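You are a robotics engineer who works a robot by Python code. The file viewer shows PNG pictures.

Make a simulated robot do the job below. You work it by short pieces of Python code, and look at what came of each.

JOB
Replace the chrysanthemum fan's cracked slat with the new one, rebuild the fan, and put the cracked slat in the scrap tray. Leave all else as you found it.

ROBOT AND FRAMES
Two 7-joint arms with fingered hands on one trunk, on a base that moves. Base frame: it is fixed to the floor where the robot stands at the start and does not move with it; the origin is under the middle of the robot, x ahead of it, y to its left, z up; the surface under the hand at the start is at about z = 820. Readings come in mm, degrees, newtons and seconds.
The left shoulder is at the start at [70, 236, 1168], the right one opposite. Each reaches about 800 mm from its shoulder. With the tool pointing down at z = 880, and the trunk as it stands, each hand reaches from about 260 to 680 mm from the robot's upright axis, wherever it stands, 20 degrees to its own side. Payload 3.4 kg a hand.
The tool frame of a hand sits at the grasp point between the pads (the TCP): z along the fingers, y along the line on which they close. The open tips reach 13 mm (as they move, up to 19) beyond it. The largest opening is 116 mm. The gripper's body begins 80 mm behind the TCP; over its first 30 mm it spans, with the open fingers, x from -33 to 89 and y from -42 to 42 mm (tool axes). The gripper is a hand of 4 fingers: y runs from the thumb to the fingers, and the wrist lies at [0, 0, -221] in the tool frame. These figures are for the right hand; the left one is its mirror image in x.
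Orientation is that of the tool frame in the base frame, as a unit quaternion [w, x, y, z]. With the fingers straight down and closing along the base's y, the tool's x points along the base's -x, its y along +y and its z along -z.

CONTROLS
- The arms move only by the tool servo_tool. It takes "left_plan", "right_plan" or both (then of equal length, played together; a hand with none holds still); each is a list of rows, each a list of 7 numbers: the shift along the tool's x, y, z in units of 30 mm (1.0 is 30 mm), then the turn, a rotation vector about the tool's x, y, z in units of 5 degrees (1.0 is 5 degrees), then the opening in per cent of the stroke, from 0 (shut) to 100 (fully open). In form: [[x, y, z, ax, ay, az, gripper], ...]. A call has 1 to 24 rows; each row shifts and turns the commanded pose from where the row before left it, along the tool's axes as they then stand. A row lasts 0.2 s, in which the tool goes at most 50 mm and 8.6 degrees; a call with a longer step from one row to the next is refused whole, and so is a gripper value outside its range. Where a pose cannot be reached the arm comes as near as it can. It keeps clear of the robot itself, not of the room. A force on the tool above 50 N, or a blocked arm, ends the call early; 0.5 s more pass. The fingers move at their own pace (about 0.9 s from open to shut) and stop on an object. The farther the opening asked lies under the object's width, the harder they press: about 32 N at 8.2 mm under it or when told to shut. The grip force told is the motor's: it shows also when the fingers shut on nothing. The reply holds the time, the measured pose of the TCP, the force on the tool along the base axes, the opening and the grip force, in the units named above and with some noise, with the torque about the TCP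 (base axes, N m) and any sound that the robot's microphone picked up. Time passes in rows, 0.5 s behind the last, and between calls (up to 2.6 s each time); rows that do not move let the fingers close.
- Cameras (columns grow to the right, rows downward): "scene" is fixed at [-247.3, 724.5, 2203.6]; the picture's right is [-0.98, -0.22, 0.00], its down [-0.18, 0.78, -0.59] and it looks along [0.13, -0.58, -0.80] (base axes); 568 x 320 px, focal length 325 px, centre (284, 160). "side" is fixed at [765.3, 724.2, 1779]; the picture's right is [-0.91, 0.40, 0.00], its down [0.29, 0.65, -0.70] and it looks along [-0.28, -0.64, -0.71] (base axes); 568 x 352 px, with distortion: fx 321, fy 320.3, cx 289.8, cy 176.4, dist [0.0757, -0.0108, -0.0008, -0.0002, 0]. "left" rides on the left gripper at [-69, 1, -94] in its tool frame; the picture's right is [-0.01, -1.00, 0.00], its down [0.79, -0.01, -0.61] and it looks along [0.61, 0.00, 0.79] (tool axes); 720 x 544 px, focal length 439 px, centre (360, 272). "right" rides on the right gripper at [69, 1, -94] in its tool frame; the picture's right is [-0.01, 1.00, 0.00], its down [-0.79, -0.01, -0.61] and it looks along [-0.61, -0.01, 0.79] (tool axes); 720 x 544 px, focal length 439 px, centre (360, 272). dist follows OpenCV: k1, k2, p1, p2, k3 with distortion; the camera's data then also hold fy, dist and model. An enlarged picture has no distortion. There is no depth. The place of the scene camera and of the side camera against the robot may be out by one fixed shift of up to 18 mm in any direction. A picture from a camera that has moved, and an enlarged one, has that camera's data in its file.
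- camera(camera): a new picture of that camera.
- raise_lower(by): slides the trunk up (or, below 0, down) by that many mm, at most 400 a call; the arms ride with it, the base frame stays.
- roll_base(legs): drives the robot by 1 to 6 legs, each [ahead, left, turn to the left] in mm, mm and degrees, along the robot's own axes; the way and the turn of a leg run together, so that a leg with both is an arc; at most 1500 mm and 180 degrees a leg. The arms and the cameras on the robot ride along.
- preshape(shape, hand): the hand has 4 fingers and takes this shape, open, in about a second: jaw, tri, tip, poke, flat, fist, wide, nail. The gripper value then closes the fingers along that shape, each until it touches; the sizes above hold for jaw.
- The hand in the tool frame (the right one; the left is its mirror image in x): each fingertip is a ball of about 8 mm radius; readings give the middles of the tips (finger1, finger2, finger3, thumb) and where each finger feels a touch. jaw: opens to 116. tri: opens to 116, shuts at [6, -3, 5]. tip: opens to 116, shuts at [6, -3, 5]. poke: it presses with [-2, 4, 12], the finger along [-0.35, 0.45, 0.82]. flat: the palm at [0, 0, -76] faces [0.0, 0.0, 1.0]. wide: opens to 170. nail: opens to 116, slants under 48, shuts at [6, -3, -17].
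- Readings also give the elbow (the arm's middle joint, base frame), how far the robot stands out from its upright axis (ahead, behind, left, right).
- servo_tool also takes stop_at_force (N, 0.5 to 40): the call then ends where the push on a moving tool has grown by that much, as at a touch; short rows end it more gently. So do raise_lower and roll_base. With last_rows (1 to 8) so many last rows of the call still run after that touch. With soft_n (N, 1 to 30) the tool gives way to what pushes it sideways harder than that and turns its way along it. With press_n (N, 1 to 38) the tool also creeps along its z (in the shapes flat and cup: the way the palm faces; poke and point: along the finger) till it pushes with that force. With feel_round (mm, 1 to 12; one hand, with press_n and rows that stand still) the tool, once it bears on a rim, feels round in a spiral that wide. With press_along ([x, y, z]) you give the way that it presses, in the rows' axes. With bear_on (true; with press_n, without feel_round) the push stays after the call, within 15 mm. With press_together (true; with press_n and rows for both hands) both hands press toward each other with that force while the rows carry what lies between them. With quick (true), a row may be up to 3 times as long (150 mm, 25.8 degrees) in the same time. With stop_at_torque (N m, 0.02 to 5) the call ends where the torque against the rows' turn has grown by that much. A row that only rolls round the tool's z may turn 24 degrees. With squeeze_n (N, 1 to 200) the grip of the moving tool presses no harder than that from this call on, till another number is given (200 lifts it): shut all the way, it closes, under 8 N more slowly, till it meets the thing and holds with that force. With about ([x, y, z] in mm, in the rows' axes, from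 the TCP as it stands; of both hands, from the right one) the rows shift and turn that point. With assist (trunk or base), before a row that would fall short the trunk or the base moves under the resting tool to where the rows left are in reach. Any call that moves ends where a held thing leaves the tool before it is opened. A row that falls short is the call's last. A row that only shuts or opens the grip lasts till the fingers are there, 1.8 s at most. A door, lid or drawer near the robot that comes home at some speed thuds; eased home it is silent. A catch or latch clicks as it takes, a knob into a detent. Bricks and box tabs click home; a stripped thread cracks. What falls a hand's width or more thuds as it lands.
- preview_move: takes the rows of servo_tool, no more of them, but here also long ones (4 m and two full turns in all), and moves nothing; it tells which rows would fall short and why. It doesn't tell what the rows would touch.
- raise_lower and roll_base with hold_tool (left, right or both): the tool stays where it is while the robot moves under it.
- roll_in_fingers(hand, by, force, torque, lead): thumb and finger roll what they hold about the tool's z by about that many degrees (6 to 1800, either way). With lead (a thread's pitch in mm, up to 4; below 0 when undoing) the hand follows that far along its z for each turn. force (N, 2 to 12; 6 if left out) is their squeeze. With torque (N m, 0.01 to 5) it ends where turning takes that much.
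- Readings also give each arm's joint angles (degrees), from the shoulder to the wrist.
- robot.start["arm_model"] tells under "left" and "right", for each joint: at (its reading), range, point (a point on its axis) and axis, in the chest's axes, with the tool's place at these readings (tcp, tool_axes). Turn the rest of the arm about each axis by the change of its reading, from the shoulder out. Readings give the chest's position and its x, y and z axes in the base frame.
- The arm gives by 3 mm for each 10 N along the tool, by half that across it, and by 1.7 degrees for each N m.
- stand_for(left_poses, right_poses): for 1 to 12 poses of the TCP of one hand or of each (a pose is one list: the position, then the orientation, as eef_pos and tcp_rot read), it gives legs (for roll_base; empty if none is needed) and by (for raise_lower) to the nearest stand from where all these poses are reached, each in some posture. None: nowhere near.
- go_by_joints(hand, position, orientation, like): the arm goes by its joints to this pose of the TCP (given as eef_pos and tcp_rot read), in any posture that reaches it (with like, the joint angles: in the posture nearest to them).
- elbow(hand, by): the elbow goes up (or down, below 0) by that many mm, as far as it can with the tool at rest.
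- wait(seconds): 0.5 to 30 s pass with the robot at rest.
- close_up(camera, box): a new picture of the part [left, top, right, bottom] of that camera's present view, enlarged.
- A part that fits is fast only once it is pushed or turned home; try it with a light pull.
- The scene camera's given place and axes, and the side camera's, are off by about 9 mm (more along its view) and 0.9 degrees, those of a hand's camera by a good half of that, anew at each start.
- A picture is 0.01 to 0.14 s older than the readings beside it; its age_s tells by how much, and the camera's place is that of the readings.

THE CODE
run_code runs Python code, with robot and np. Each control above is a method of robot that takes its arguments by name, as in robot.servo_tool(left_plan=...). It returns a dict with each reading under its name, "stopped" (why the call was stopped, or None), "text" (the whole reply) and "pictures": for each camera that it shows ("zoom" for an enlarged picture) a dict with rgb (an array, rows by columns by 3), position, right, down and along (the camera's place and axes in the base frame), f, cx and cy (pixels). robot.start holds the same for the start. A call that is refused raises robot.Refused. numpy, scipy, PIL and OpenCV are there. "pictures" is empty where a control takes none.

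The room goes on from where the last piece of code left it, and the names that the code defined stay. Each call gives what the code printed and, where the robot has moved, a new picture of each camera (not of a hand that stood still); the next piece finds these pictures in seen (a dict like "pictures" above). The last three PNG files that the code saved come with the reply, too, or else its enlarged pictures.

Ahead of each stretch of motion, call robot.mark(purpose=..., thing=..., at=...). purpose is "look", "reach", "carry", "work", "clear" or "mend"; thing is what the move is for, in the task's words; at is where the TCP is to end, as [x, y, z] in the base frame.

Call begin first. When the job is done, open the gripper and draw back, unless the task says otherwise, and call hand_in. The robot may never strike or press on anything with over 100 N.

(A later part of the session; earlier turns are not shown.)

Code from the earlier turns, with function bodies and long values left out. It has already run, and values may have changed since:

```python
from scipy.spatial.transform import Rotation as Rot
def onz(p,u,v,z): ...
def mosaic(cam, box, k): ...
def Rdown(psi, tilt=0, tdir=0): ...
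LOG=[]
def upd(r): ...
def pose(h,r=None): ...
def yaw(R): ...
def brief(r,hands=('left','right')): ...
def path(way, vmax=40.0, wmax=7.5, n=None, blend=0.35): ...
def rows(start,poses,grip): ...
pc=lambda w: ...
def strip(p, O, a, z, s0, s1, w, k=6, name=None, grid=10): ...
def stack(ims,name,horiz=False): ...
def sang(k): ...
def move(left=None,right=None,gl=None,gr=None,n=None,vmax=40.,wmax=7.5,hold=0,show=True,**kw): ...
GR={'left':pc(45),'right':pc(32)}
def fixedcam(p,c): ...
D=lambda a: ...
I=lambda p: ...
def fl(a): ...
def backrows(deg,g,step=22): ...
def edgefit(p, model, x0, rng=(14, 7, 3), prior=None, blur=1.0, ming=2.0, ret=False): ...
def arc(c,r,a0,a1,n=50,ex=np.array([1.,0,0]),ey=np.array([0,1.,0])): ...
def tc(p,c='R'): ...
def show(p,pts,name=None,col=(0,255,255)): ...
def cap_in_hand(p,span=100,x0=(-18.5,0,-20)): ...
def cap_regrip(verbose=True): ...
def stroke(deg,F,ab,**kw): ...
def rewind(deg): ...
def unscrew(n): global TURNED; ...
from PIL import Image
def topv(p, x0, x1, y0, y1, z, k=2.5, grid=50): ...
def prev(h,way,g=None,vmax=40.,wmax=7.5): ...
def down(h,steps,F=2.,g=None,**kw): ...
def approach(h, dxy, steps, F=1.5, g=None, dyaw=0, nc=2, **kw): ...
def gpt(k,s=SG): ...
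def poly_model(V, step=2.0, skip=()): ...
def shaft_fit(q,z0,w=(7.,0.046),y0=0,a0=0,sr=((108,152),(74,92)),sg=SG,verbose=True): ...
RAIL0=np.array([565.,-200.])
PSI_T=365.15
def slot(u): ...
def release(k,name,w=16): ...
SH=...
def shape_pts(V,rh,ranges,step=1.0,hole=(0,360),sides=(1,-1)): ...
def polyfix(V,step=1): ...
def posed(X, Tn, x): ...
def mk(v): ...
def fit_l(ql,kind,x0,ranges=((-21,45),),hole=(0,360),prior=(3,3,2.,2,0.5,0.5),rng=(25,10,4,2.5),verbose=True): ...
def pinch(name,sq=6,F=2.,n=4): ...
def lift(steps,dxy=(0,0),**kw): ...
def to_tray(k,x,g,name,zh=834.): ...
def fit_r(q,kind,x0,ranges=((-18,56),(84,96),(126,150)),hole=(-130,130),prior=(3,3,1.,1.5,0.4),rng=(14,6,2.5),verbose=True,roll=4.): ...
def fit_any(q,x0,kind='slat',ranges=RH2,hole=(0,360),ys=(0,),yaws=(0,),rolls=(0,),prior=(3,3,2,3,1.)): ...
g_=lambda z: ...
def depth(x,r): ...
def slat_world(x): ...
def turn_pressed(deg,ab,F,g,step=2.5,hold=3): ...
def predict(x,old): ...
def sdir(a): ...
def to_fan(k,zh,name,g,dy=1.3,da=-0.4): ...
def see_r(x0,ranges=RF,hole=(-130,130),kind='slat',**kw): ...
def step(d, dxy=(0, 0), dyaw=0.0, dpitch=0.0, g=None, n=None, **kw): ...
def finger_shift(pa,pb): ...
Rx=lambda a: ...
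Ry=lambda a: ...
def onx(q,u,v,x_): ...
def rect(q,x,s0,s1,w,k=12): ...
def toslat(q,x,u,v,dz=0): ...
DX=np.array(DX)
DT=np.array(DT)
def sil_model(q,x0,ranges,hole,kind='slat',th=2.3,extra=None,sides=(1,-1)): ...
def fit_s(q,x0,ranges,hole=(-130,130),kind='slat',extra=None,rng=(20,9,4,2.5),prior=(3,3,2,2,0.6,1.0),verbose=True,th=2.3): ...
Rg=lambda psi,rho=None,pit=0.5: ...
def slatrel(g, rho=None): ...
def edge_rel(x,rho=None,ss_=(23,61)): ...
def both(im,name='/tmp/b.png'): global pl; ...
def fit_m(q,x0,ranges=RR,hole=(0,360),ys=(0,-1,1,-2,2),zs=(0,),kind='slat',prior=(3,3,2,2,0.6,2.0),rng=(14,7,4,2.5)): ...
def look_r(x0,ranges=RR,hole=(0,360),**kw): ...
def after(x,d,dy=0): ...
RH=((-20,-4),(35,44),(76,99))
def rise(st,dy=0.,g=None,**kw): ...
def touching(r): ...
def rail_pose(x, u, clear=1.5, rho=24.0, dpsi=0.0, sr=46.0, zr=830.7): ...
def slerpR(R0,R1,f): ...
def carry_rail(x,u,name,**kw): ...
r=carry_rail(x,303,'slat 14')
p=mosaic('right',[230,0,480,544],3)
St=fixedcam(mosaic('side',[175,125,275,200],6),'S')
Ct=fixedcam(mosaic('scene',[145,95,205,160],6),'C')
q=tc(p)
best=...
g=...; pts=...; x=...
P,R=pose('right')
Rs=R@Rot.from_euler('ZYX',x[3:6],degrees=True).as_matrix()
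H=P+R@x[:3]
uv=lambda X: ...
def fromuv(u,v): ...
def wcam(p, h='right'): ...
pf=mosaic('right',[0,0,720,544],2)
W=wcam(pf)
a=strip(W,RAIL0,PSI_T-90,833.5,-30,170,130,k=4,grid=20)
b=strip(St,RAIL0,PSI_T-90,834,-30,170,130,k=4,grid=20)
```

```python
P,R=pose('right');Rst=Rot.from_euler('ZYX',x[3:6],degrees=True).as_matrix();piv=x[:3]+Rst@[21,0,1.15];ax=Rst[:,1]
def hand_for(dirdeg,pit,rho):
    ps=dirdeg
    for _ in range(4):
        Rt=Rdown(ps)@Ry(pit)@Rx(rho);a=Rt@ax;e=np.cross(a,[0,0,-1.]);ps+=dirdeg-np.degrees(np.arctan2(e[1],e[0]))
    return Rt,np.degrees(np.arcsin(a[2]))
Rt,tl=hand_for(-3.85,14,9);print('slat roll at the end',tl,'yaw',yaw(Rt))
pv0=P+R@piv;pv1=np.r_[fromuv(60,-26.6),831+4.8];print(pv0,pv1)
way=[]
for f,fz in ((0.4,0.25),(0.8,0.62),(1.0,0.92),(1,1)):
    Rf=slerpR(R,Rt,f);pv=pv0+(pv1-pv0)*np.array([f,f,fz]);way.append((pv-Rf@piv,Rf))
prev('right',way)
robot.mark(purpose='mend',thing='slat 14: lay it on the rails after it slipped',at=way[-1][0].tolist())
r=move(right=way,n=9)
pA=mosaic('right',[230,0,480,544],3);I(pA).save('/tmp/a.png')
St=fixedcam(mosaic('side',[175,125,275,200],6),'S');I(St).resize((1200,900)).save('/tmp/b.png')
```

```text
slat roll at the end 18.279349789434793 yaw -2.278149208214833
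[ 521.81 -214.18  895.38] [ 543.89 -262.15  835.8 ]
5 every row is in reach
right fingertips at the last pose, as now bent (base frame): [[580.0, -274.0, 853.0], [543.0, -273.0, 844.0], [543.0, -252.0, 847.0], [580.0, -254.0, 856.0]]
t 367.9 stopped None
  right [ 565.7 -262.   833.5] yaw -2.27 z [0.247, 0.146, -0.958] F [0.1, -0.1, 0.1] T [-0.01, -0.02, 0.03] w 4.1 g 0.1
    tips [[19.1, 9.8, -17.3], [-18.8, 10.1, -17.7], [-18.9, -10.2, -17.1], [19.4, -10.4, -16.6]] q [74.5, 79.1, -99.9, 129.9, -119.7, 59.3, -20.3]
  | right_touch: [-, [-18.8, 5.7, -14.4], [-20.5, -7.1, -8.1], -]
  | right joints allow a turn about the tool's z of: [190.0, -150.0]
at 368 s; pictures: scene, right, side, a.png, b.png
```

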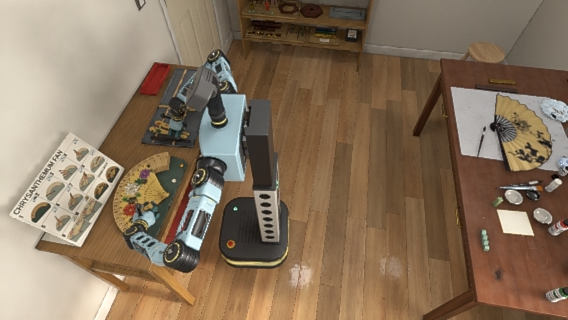

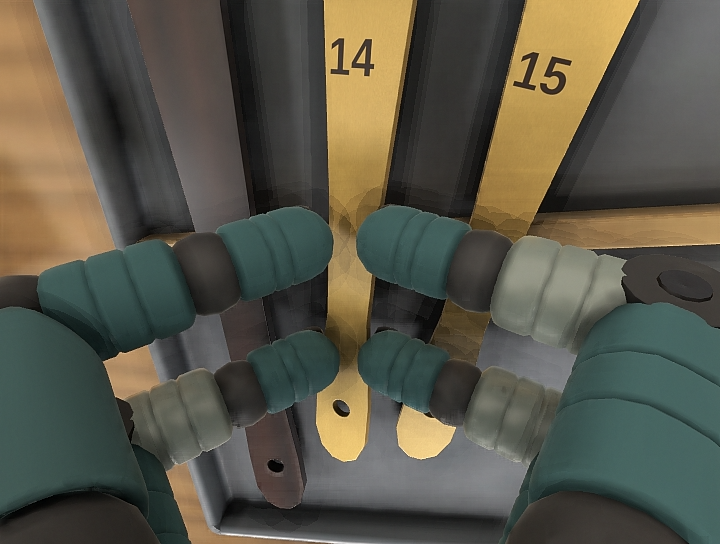

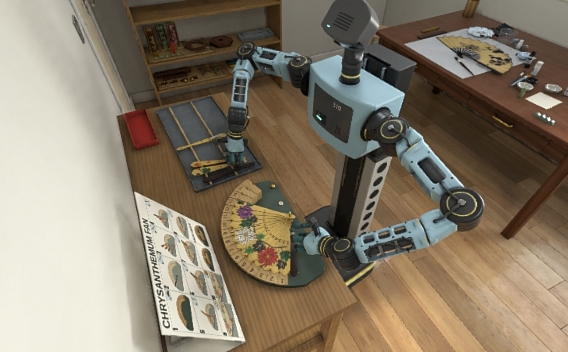

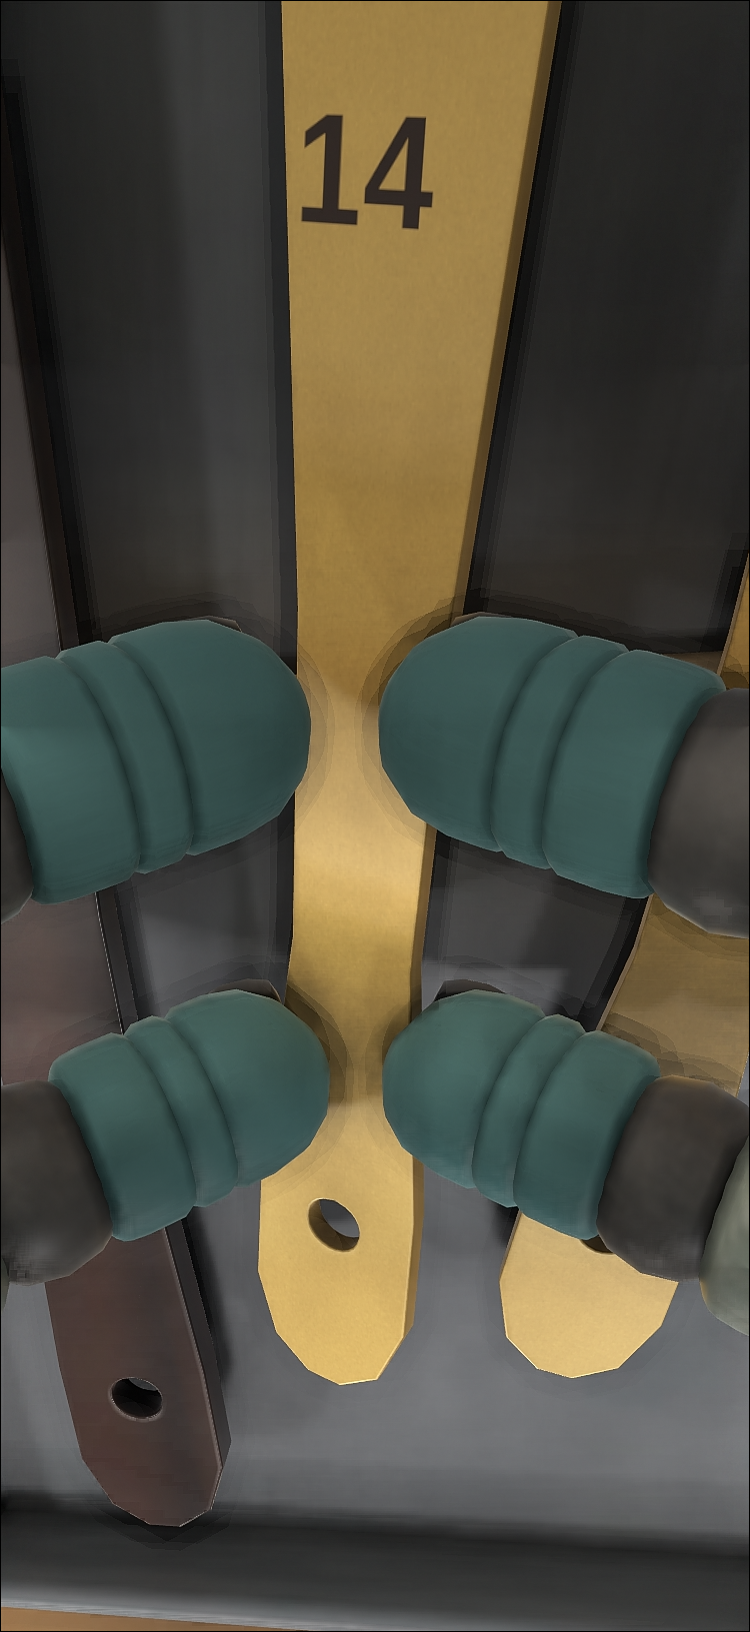

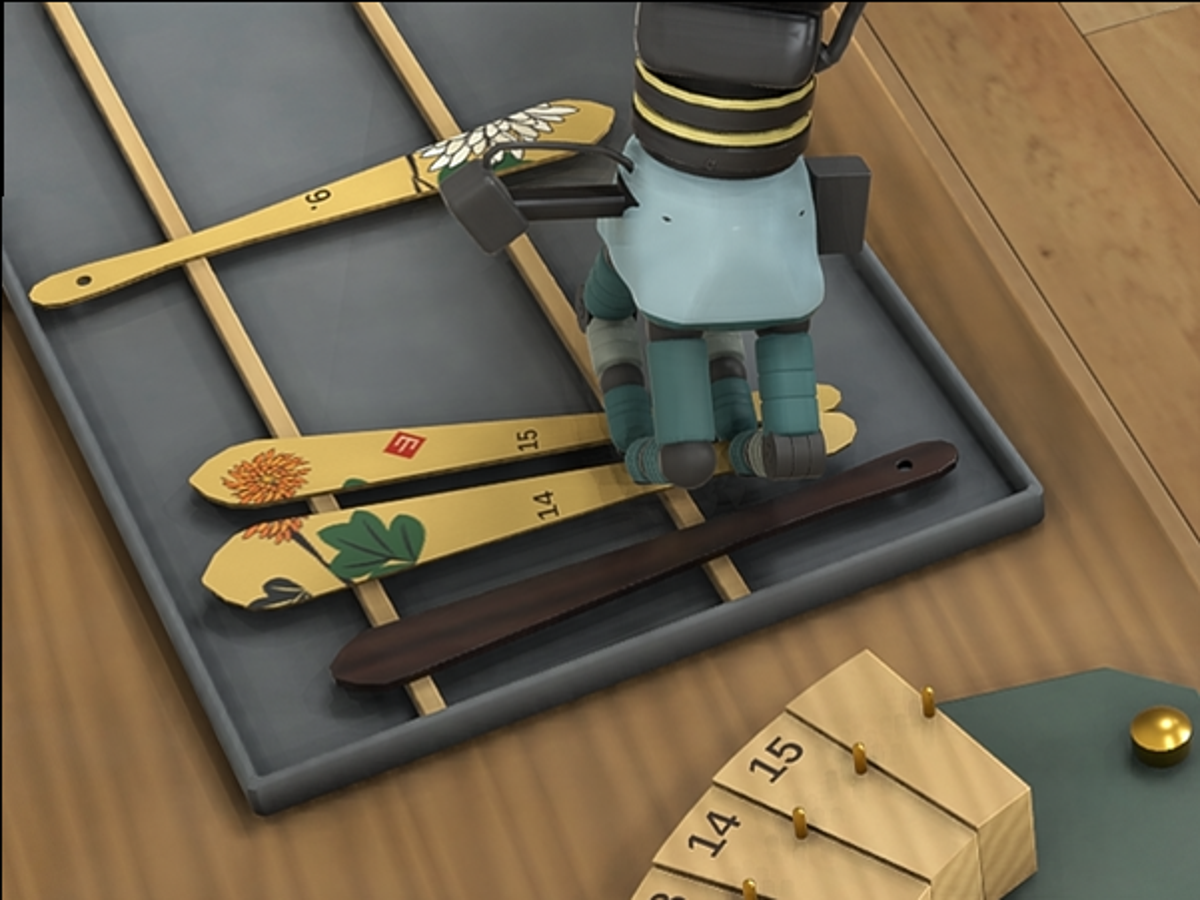

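```python
RA=((-20,10),(35,44),(76,99))
def fit_free(q,x0,extra=None,ranges=RA,hole=(0,360)):
    return fit_s(q,x0,ranges,hole=hole,th=0,extra=extra,prior=(4,4,4,5,6,10),rng=(20,10,5,2.5))
best=None
for pit in (-11,-14):
  for ya in (3,5.5):
        Rm=Rot.from_euler('ZYX',[ya,pit,-28],degrees=True).as_matrix();h=piv-Rm@[21,0,1.15]
        o=fit_s(tc(pA),np.r_[h,ya,pit,-28],RA,hole=(0,360),th=0,verbose=False,prior=(4,4,4,5,6,10),rng=(30,14,7,3))
        if best is None or o[2]['inl']>best[2]['inl']: best=o
xA,g,info,pts=fit_free(tc(pA),best[0],(DX,DT));slat_world(xA);depth(xA,r)
def edges_at(x,s_=21.):
    V=SH['slat']['V'];w=np.interp(s_,V[:,0],V[:,1]);return posed(np.array([[s_,-w,0],[s_,w,0]]),np.zeros((2,3)),x)[0].round(2).tolist()
print('before lowering',edges_at(x));print('now',edges_at(xA))
r=upd(robot.wait(seconds=3));brief(r,('right',))
pB=mosaic('right',[230,0,480,544],3)
xB,g,info,pts=fit_free(tc(pB),xA,(DX,DT));print('after',edges_at(xB));slat_world(xB)
d_=np.abs(np.asarray(pA['rgb']).astype(int)-np.asarray(pB['rgb']).astype(int)).mean(2)
stack([I(pB).crop((100,900,600,1450)),Image.fromarray(np.clip(d_*5,0,255).astype(np.uint8)).convert('RGB').crop((100,900,600,1450))],'/tmp/a.png',True)
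```

```text
hole [-41.32  -2.95 -15.21] yaw 4.54 pitch -13.21 roll -29.6 | at grip y 0.24 z -5.77 {'n': 224, 'inl': 181, 'med': 0.47}
  world: hole [ 521.91 -259.72  838.44] dir -4.6 tilt [ 0.36 19.79]
  tips in slat frame (s,t,z): [[59.1, 14.8, -10.0], [22.3, 13.6, -1.2], [20.8, -4.5, -10.4], [58.0, -3.2, -19.1]] depth [-8.1 -6.7  2.5  3.5]
before lowering [[-21.2, -7.63, -6.27], [-20.5, 4.81, -12.64]]
now [[-21.24, -7.45, -7.05], [-20.64, 4.8, -13.78]]
t 370.9 stopped None
  right [ 565.5 -261.9  834. ] yaw -2.27 z [0.247, 0.146, -0.958] F [0.3, -0.1, 1.1] T [0.03, 0.03, 0.01] w 4.1 g 0.0
    tips [[19.1, 9.8, -17.3], [-18.8, 10.1, -17.7], [-18.9, -10.2, -17.1], [19.4, -10.4, -16.6]] q [74.5, 79.1, -99.9, 130.0, -119.6, 59.4, -20.3]
  | left_mean force: [-0.07, -0.01, 0.11]
  | right_mean force: [0.02, -0.05, -0.01]
  | right_touch: [-, [-19.2, 5.8, -14.5], [-20.7, -8.1, -8.3], -]
  hole [-41.32  -2.88 -15.3 ] yaw 4.48 pitch -13.48 roll -28.7 | at grip y 0.26 z -5.67 {'n': 225, 'inl': 180, 'med': 0.48}
after [[-21.26, -7.46, -7.13], [-20.66, 4.89, -13.68]]
  world: hole [ 521.68 -259.7   839.01] dir -4.5 tilt [ 0.1  18.98]
at 371 s; pictures: scene, side, a.png
```

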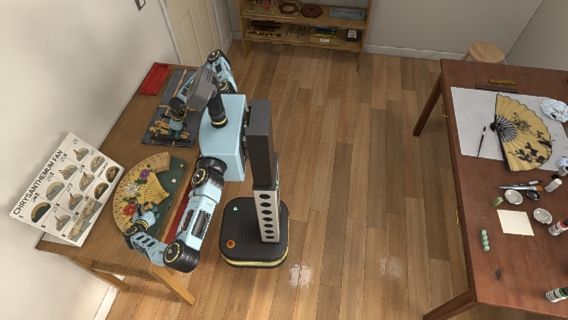

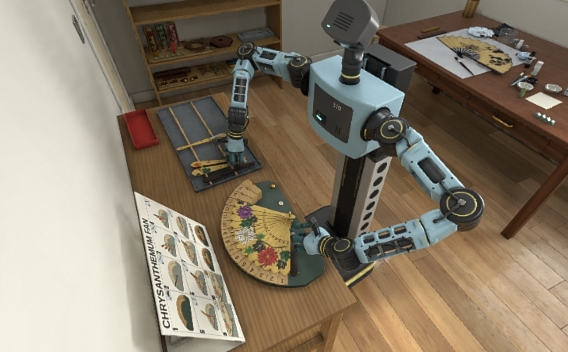

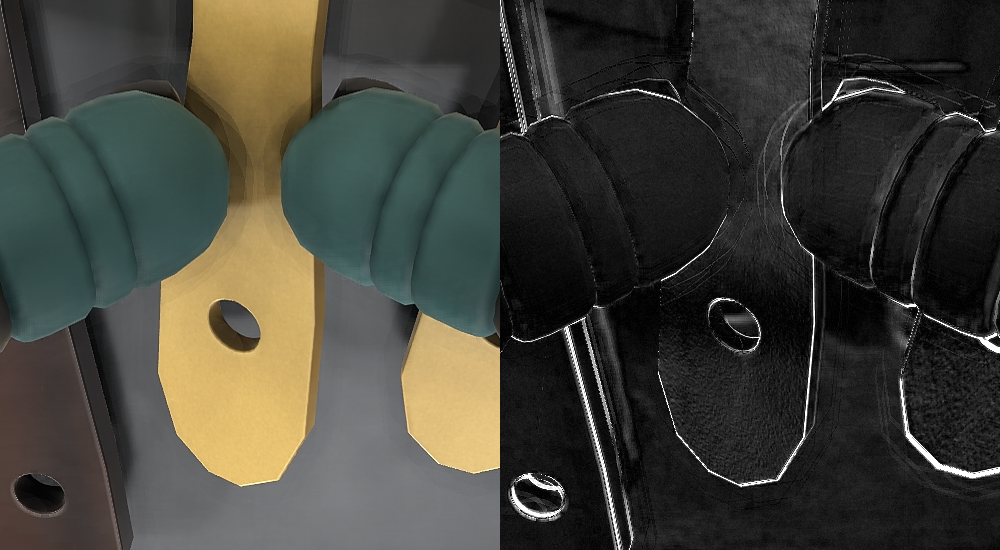

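```python
P,R=pose('right')
robot.mark(purpose='clear',thing='slat 14',at=(P+[0,0,25]).tolist())
r=upd(robot.servo_tool(right_plan=[[0]*6+[pc(9.5)]],squeeze_n=5));GR['right']=pc(9.5);brief(r,('right',))
pB=mosaic('right',[230,0,480,544],3);I(pB).crop((0,0,750,1500)).resize((500,1000)).save('/tmp/a.png')
```

```text
t 371.9 stopped None
  right [ 565.5 -261.9  834. ] yaw -2.27 z [0.247, 0.146, -0.958] F [-0.2, 0.2, 0.4] T [-0.01, 0.02, 0.01] w 9.7 g 0.1
    tips [[18.5, 12.6, -17.3], [-19.9, 13.0, -18.3], [-19.4, -11.3, -20.2], [18.1, -13.4, -16.8]] q [74.5, 79.1, -99.9, 130.0, -119.6, 59.4, -20.3]
  | left_mean force: [0.09, 0.07, 0.07]
  | right_mean force: [0.17, 0.11, -0.42]
  | right joints allow a turn about the tool's z of: [190.0, -150.0]
at 372 s; pictures: scene, right, side, a.png
```

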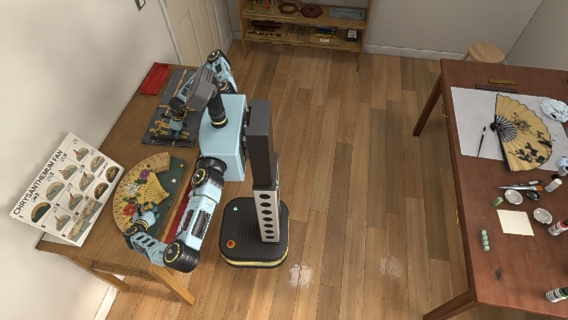

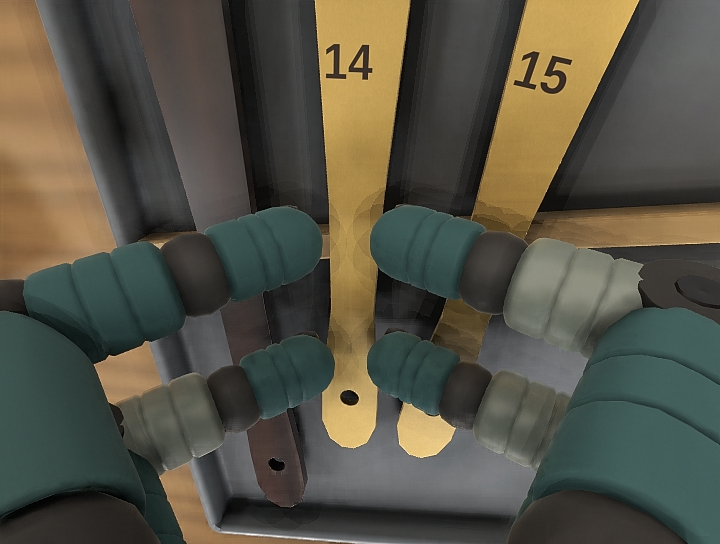

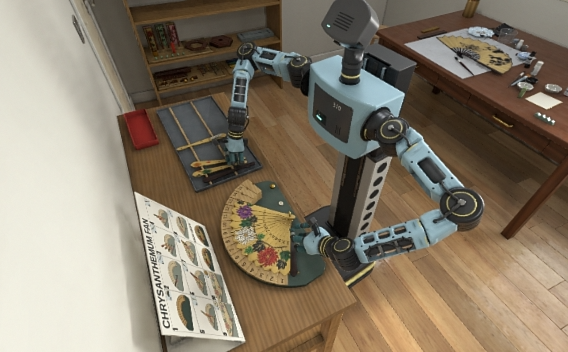

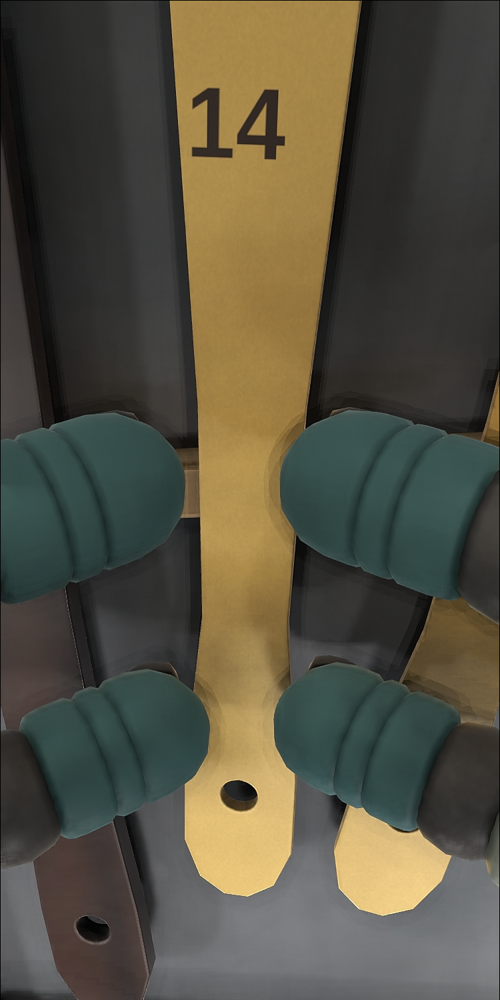

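```python
P,R=pose('right')
def in_tool(Hw,dirdeg,P=None,R=None):
    if P is None: P,R=pose('right')
    return np.r_[R.T@(Hw-P),Rot.from_matrix(R.T@Rdown(dirdeg)).as_euler('ZYX',degrees=True)]
def world_of(x,P=None,R=None):
    if P is None: P,R=pose('right')
    Rm=R@Rot.from_euler('ZYX',x[3:6],degrees=True).as_matrix();return P+R@x[:3],yaw(Rm)
x0=in_tool(np.r_[521.8,-260.5,833.3],-4.5)
x,g,info,pts=fit_m(tc(pB),x0,RA,prior=(4,4,4,3,2,3),rng=(25,12,5,2.5));slat_world(x)
PLACE={14:world_of(x)};print(PLACE)
RHO=28.;SG=86.;DYAW=4.3;WG=7.;WO=16.5
def nail_at(w): return np.array([0,-7.25-(w-4.4)/2,-7.2])
def grip_pose(Hw,dirdeg,d,w,gap=0.,sg=None,rho=None,pit=0.):
    # hand pose that has the left nails (at opening w) gap beside the slat's covered edge and d under its top
    sg=SG if sg is None else sg;Rs=Rdown(dirdeg);V=SH['slat']['V']
    hw=np.mean([np.interp(sg+e+4,V[:,0],V[:,1]) for e in (-19,19)])
    Rh=Rdown(dirdeg+DYAW)@Ry(pit)@Rx(RHO if rho is None else rho)
    return Hw+Rs@np.array([sg,-hw-gap,d])-Rh@nail_at(w),Rh
HUB=np.array([466.2,105.2])
def seat(k): return np.r_[HUB,870.45-2.4*(14-k)],sang(k)-0.1
def go_fan(k,name,hov=5.,g=None,H_=None):
    P,R=pose('right');Hw,dr=seat(k) if H_ is None else H_
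    Pn,Rn=grip_pose(Hw,dr,0.5,WO,gap=0.7,pit=0.3);d=Pn[:2]-P[:2];L=np.linalg.norm(d);d/=L
    way=[(P+[0,0,16],slerpR(R,Rn,0.02)),(np.r_[P[:2]+0.3*L*d,897],slerpR(R,Rn,0.3)),(np.r_[Pn[:2]-25*d,897],slerpR(R,Rn,0.97)),(Pn+[0,0,hov+12],Rn),(Pn+[0,0,hov],Rn)]
    robot.mark(purpose='reach',thing=name,at=Pn.tolist())
    g=pc(WO) if g is None else g
    r=move(right=way,gr=[GR['right']]*2+[g]*10 if False else g,vmax=38,wmax=7.5,show=False);assert r['stopped'] is None,r['stopped']
    return r,(Pn+[0,0,hov],Rn)
# first rise with the fingers as they are (neighbours are close), then go on
robot.mark(purpose='clear',thing='slat 14',at=(P+[0,0,16]).tolist())
Hw,dr=seat(13);Pn,Rn=grip_pose(Hw,dr,0.5,WO,gap=0.7,pit=0.3);d=Pn[:2]-P[:2];L=np.linalg.norm(d);d/=L
way=[(P+[0,0,18],R),(np.r_[P[:2]+0.3*L*d,897],slerpR(R,Rn,0.3)),(np.r_[Pn[:2]-25*d,897],slerpR(R,Rn,0.97)),(Pn+[0,0,17],Rn),(Pn+[0,0,5],Rn)]
def run(way,g0,g1,at=3,hand='right',vmax=38,wmax=7.5,n=None,**kw):
    w=[pose(hand)]+list(way);ps=path(w,vmax,wmax,n=n);gs=np.array([g0]*at+[g1]*(len(ps)-at))
    r=upd(robot.servo_tool(**{hand+'_plan':rows(w[0],ps,gs)},**kw));GR[hand]=g1;return r
robot.mark(purpose='reach',thing='slat 13',at=Pn.tolist())
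r=run(way,GR['right'],pc(WO));brief(r,('right',));print(Pn)
RS=((-20,8),(20,42),(75,88),(117,142))
x0=in_tool(Hw,dr,Pn+[0,0,5],Rn);print(x0)
p,x,g,info,im=look_r(x0,ranges=RS,hole=(0,360),zs=(0,1.5,-1.5));im.save('/tmp/a.png');slat_world(x)
pl=mosaic('left',[380,0,580,190],5);I(pl).save('/tmp/b.png')
```

```text
hole [-42.95  -0.6  -10.36] yaw 2.79 pitch -12.45 roll -9.9 | at grip y 1.45 z -1.10 {'n': 142, 'inl': 119, 'med': 0.58}
  world: hole [ 521.32 -261.17  833.53] dir -3.0 tilt [1.39 0.55]
{14: (array([ 521.32, -261.17,  833.53]), np.float64(-3.041805534213929))}
t 375.9 stopped None
  right [532.8  49.5 860. ] yaw -36.72 z [0.286, 0.375, -0.882] F [0.1, -0.3, 0.1] T [0.03, 0.0, -0.03] w 16.1 g 0.0
    tips [[19.3, 15.9, -16.8], [-18.4, 15.7, -16.9], [-19.0, -16.1, -16.6], [19.1, -17.3, -16.6]] q [72.2, 24.4, -94.6, 113.8, -132.0, 67.7, 52.7]
  | right joints allow a turn about the tool's z of: [160.0, -290.0]
[532.43  49.24 854.95]
[-86.5   -8.64  -5.09   3.94   1.75 -27.95]
  hole [-89.25  -8.06  -4.02] yaw 3.05 pitch 1.53 roll -28.0 | at grip y -3.32 z -6.41 {'n': 179, 'inl': 164, 'med': 0.22}
  world: hole [464.34 107.06 866.88] dir -40.1 tilt [ 0.21 -0.14]
at 376 s; pictures: scene, right, side, a.png, b.png
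```

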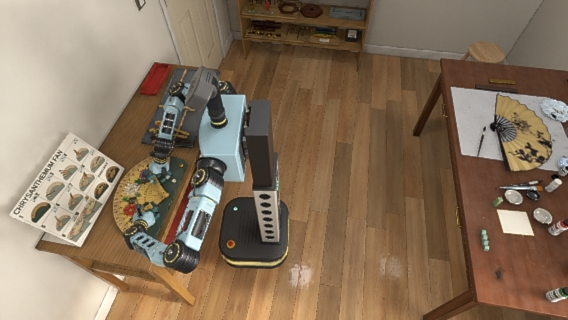

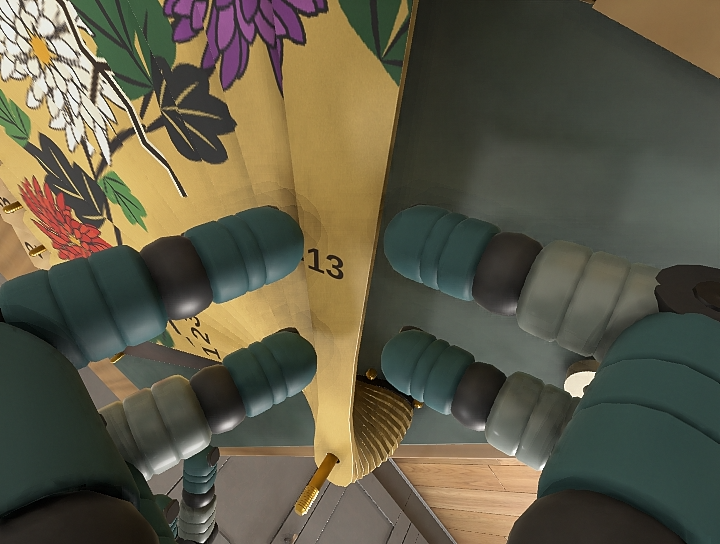

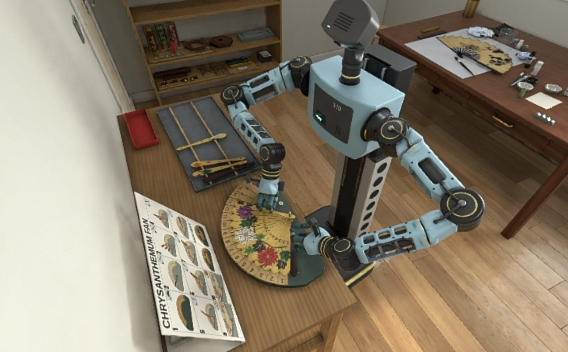

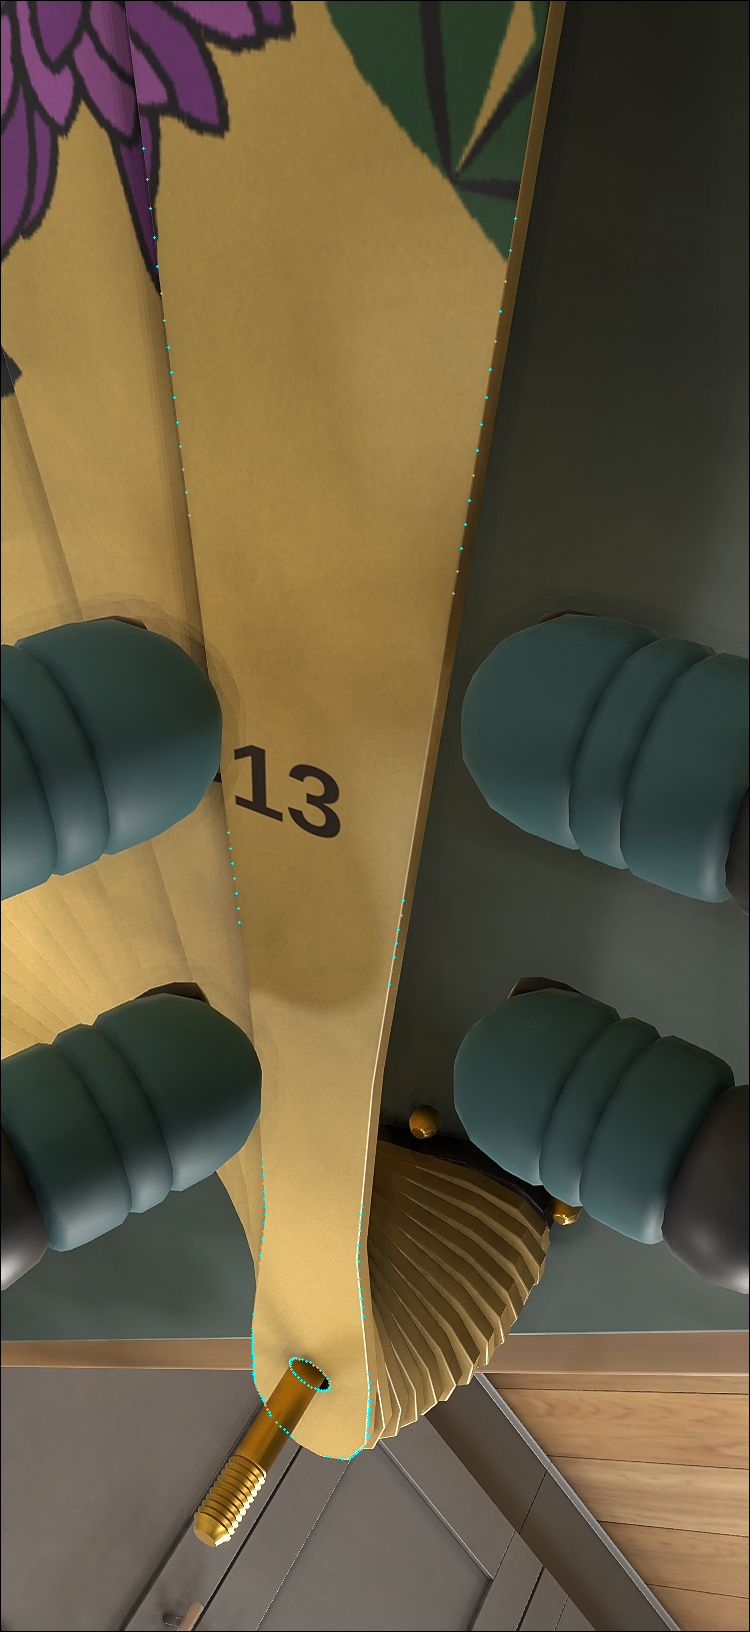

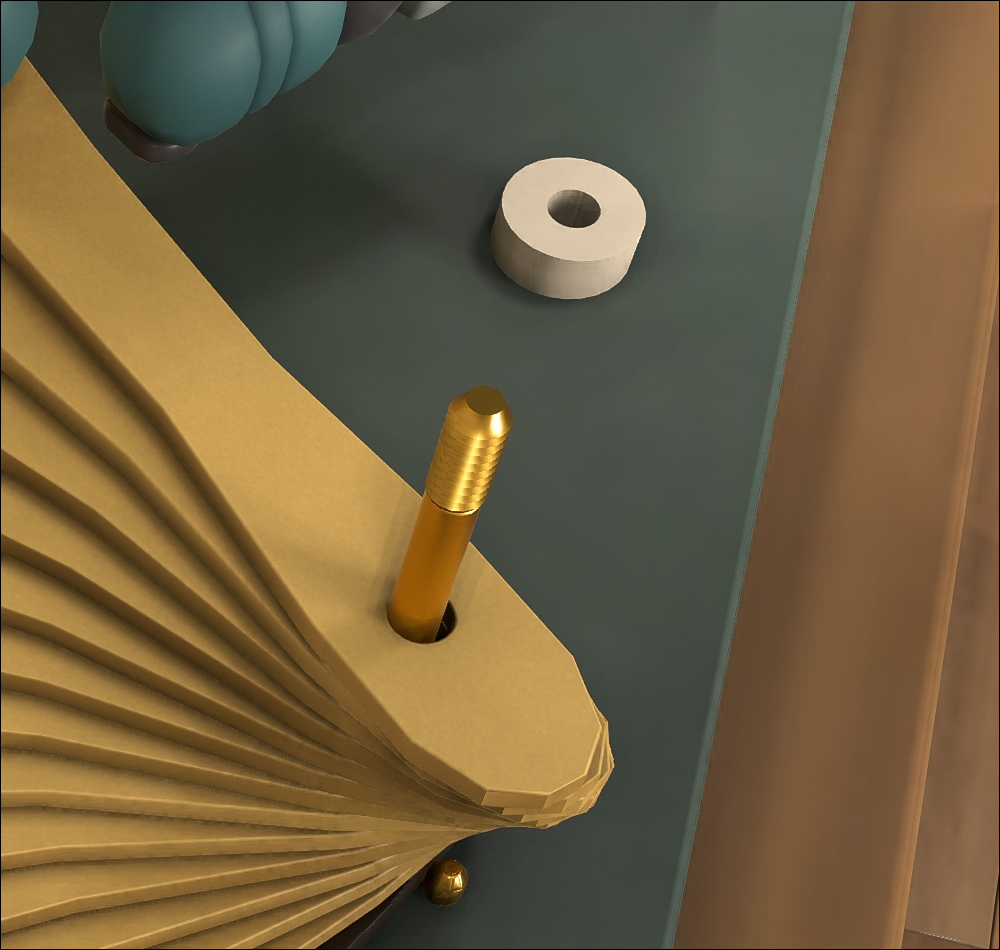

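```python
def rel4(x,w,verbose=True):
    Rm=Rot.from_euler('ZYX',x[3:6],degrees=True).as_matrix();V=SH['slat']['V'];hw=lambda s:np.interp(s,V[:,0],V[:,1]);o=[]
    for e in (-19,19):
        N=(nail_at(w)+[e,0,0]-x[:3])@Rm;B=(np.array([e,(w+0.6)/2+8-0.55,-16.2])-x[:3])@Rm
        o.append([-N[1]-max(hw(N[0]+4),hw(N[0]-4)),N[2],B[1]-hw(B[0])-8,B[2]])
    o=np.array(o)
    if verbose: print('  inner: nail gap %.2f depth %.2f | pad gap %.2f depth %.2f   outer: nail gap %.2f depth %.2f | pad gap %.2f depth %.2f'%tuple(o.ravel()))
    return o
def level_move(d,dt=0.,ds=0.,dyaw=0.,dpit=0.,g=None,n=None,mark=None,**kw):
    # down by d, to the right by dt, along by ds; yaw (to the left) and pitch (nose up) about the level axes, early in the move
    P,R=pose('right');ex=np.array([R[0,0],R[1,0],0]);ex/=np.linalg.norm(ex);ey=np.cross([0,0,-1.],ex)
    dn=R.T@np.array([0,0,-1.]);side=R.T@(ey*dt+ex*ds);rv=R.T@(np.array([0,0,1.])*dyaw+ey*dpit);g=GR['right'] if g is None else g
    n=n or int(np.clip(np.ceil(abs(d)/2.2),1,8));v=np.linspace(1.6,0.4,n) if n>1 else np.ones(1);v=v/v.sum()
    e=np.zeros(n);m=min(n,2);e[:m]=1/m
    r=upd(robot.servo_tool(right_plan=[fl(np.r_[(dn*d*v[i]+side*e[i])/30,rv*e[i]/5,g]) for i in range(n)],**kw));GR['right']=g
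    global LASTMV;LASTMV=(dn*d+side,rv);return r
def moved(x):
    t,rv=LASTMV;Rr=Rot.from_rotvec(np.radians(rv)).as_matrix();Rm=Rot.from_euler('ZYX',x[3:6],degrees=True).as_matrix()
    return np.r_[Rr.T@(x[:3]-t),Rot.from_matrix(Rr.T@Rm).as_euler('ZYX',degrees=True)]
def plan_down(o,depth=0.6,gap=0.6):
    d=depth-o[:,1].mean();dt=o[:,0].mean()-gap
    dyaw=-np.degrees((o[1,0]-o[0,0])/38);dpit=np.degrees((o[1,1]-o[0,1])/38)
    print('  plan: down %.2f right %.2f yaw %.2f pitch %.2f'%(d,dt,dyaw,dpit));return d,dt,dyaw,dpit
o=rel4(x,WO);d,dt,dyaw,dpit=plan_down(o)
```

```text
inner: nail gap -0.39 depth -5.36 | pad gap 7.21 depth 0.46   outer: nail gap -0.97 depth -5.41 | pad gap 2.10 depth 0.40
  plan: down 5.99 right -1.28 yaw 0.88 pitch -0.08
at 376 s; pictures: none, as the robot has not moved
```

```python
RHO=20.5
def want_rel(w,depth,gap,sg,rho=None,pit=0.,dyaw=None):
    # wanted slat pose in the tool frame, as (origin, matrix)
    Pn,Rn=grip_pose(np.zeros(3),0.,depth,w,gap=gap,sg=sg,rho=rho,pit=pit)
    return Rn.T@(-Pn),Rn.T@Rdown(0.)
def x_of(o,Rm): return np.r_[o,Rot.from_matrix(Rm).as_euler('ZYX',degrees=True)]
def goto_rel(x,want,g=None,n=None,lead=0.,over=0.,**kw):
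    # rows in the present tool frame that bring the seen thing (pose x) to the wanted pose; side shifts and turns come first
    Rm=Rot.from_euler('ZYX',x[3:6],degrees=True).as_matrix();o,Rw=want
    Rt=Rm@Rw.T;Pt=x[:3]-Rt@o;dn=Rm[:,2];Pt=Pt+dn*over;d=Pt@dn;side=Pt-d*dn
    n=n or int(np.clip(np.ceil(abs(d)/2.0),1,8));v=np.cumsum(np.linspace(1.5,0.5,n));v/=v[-1];m=max(1,min(n-1,2)) if n>1 else 1
    ps=[(dn*d*v[i]+side*min(1,(i+1)/m),slerpR(np.eye(3),Rt,min(1,(i+1)/m))) for i in range(n)]
    g=GR['right'] if g is None else g
    print('  move: down %.2f side %s turn %s'%(d,side.round(2),np.degrees(Rot.from_matrix(Rt).as_rotvec()).round(2)))
    r=upd(robot.servo_tool(right_plan=rows((np.zeros(3),np.eye(3)),ps,np.full(n,g)),**kw));GR['right']=g;return r
want=want_rel(WO,0.6,0.6,-x[0]-1.0);rel4(x_of(*want),WO)
r=goto_rel(x,want,n=4);brief(r,('right',))
p,x,g,info,im=look_r(x_of(*want),ranges=RS,hole=(0,360),zs=(0,1.,-1.));o=rel4(x,WO);slat_world(x)
im.save('/tmp/a.png')
pl=mosaic('left',[300,0,580,190],4);I(pl).save('/tmp/b.png')
```

```text
inner: nail gap 0.60 depth 0.60 | pad gap 6.75 depth 2.43   outer: nail gap 0.60 depth 0.60 | pad gap 1.06 depth 2.43
  move: down 4.79 side [-0.44  0.27 -0.15] turn [-7.52 -0.44 -0.78]
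t 377.0 stopped None
  right [532.2  50.3 854.9] yaw -35.67 z [0.208, 0.282, -0.936] F [-0.1, -0.4, 0.6] T [-0.06, 0.0, 0.0] w 16.1 g 0.1
    tips [[19.3, 15.9, -16.8], [-18.4, 15.7, -16.9], [-19.0, -16.1, -16.6], [19.1, -17.3, -16.6]] q [73.8, 20.3, -93.7, 107.7, -122.7, 71.6, 47.3]
  | right joints allow a turn about the tool's z of: [160.0, -230.0]
  hole [-88.56 -10.48  -9.7 ] yaw 4.36 pitch 1.21 roll -20.4 | at grip y -3.75 z -11.56 {'n': 177, 'inl': 167, 'med': 0.29}
  inner: nail gap 1.34 depth 0.88 | pad gap 6.02 depth 2.69   outer: nail gap 1.48 depth 0.62 | pad gap 0.20 depth 2.43
  world: hole [463.94 107.19 867.21] dir -40.2 tilt [-0.11 -0.07]
at 377 s; pictures: scene, right, side, a.png, b.png
```

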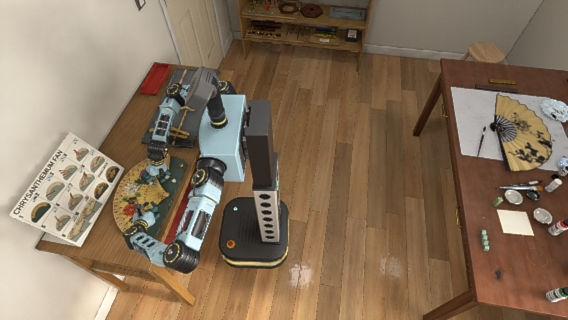

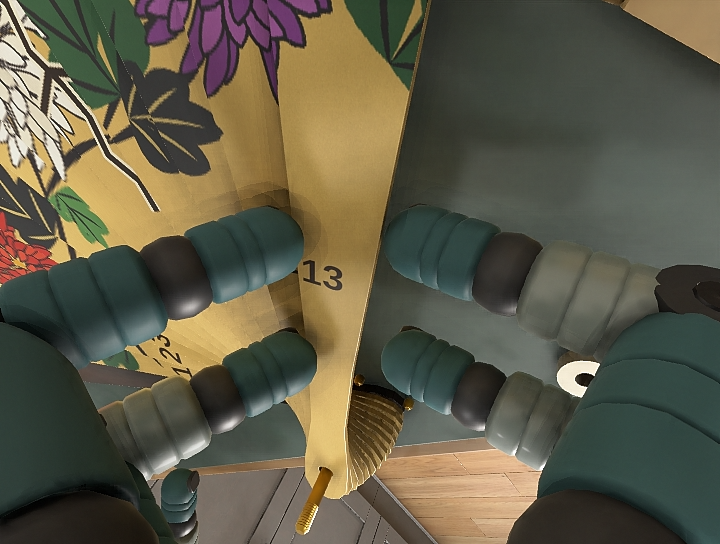

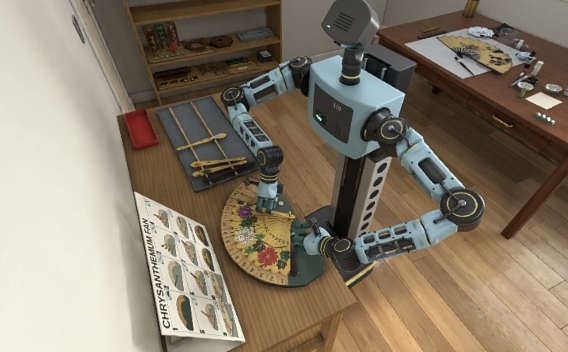

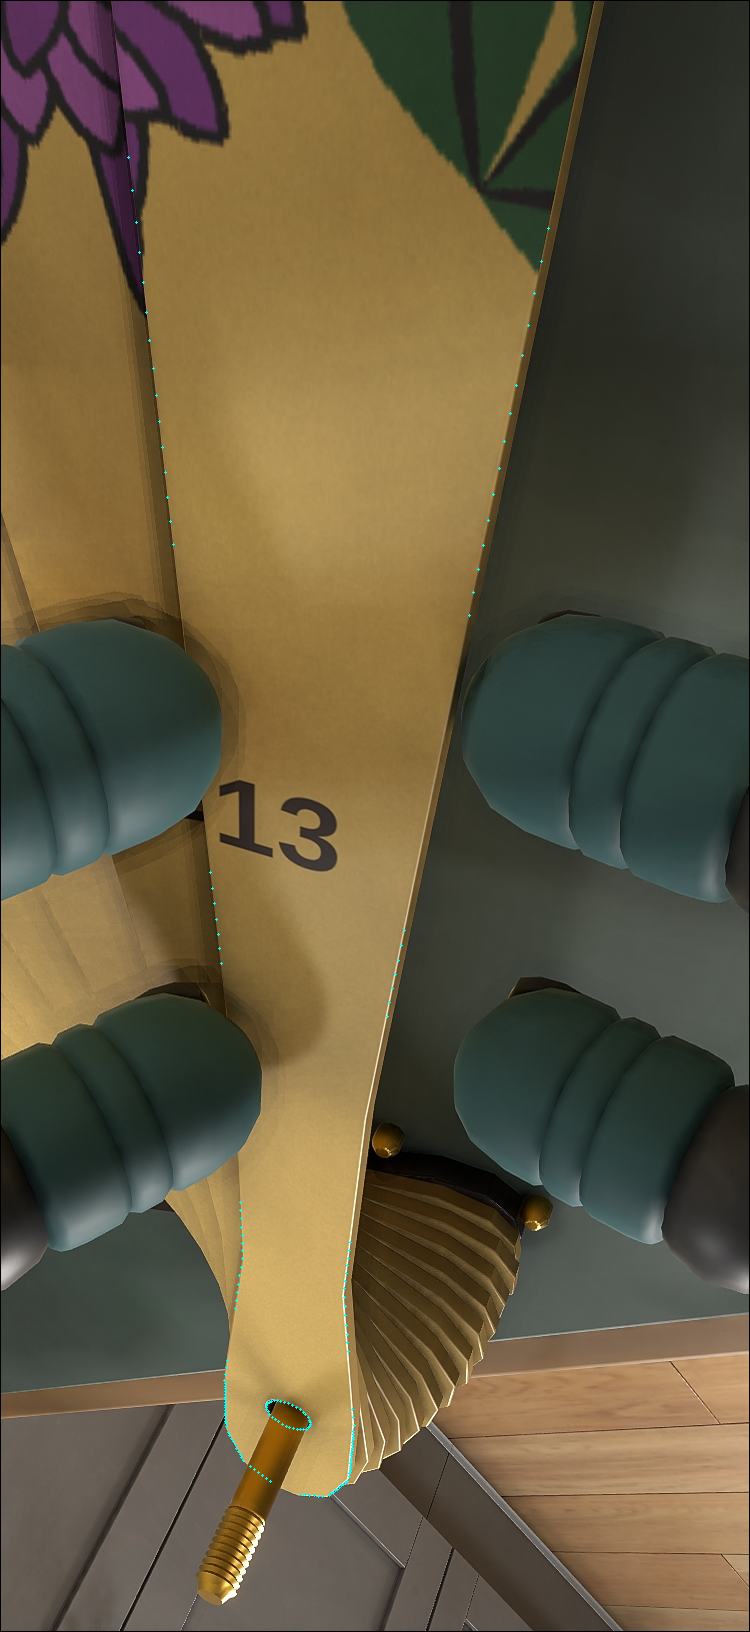

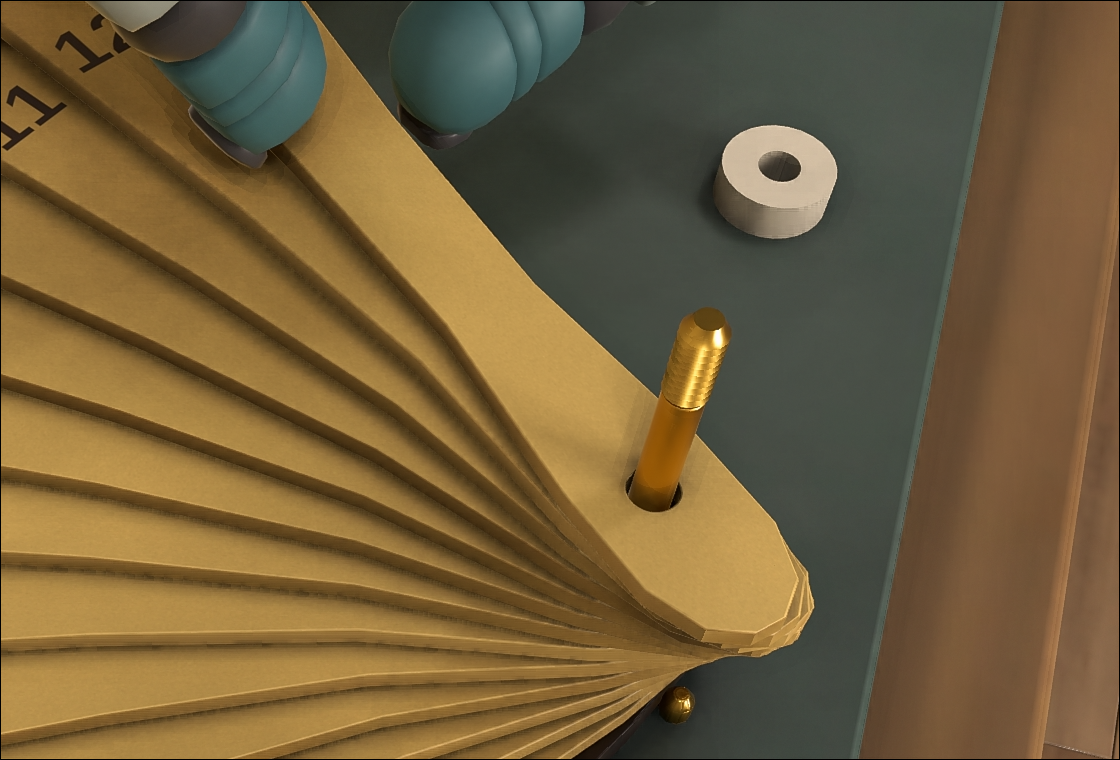

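```python
r=upd(robot.servo_tool(right_plan=[[0]*6+[pc(WG)]]*2));GR['right']=pc(WG);brief(r,('right',))
x0=x+[0,0,-0.8,0,0,-6]
p,x,g,info,im=look_r(x0,ranges=RS,hole=(0,360),zs=(0,1.,-1.),prior=(3,3,2,2,1.0,4.0));o=rel4(x,WG);slat_world(x)
def trel(x,r):
    Rm=Rot.from_euler('ZYX',x[3:6],degrees=True).as_matrix();t=r.get('right_touch') or []
    print('  touches in slat frame',[None if (a is None or isinstance(a,str)) else ((np.array(a)+[0,-0.55,0.8]-x[:3])@Rm).round(1).tolist() for a in t])
trel(x,r);im.save('/tmp/a.png')
pl=mosaic('left',[300,0,580,190],4);I(pl).save('/tmp/b.png')
```

```text
t 377.8 stopped None
  right [532.1  50.8 855.1] yaw -35.83 z [0.211, 0.282, -0.936] F [0.4, 0.9, 1.3] T [0.06, -0.03, -0.1] w 12.3 g 4.9
    tips [[19.1, 14.0, -17.8], [-18.6, 12.8, -19.2], [-19.6, -13.4, -18.1], [18.7, -14.2, -17.3]] q [73.8, 20.3, -93.6, 107.7, -122.8, 71.6, 47.5]
  | left_mean force: [0.09, 0.02, 0.03]
  | right_mean force: [0.18, 0.29, 1.24]
  | right_touch: [[19.5, 8.6, -18.4], -, [-19.4, -10.5, -9.7], [17.4, -11.3, -9.9]]
  | right joints allow a turn about the tool's z of: [160.0, -230.0]
  hole [-88.46  -9.51 -10.41] yaw 3.88 pitch 1.28 roll -26.2 | at grip y -3.53 z -12.40 {'n': 177, 'inl': 164, 'med': 0.26}
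  inner: nail gap -2.18 depth 2.63 | pad gap 0.77 depth 3.29   outer: nail gap -2.34 depth 2.26 | pad gap -4.76 depth 2.92
  world: hole [463.38 106.88 867.62] dir -39.9 tilt [0.21 5.59]
  touches in slat frame [[109.0, 11.3, 0.2], None, [68.7, -6.9, 0.0], [105.4, -10.1, -0.9]]
at 378 s; pictures: scene, right, side, a.png, b.png
```

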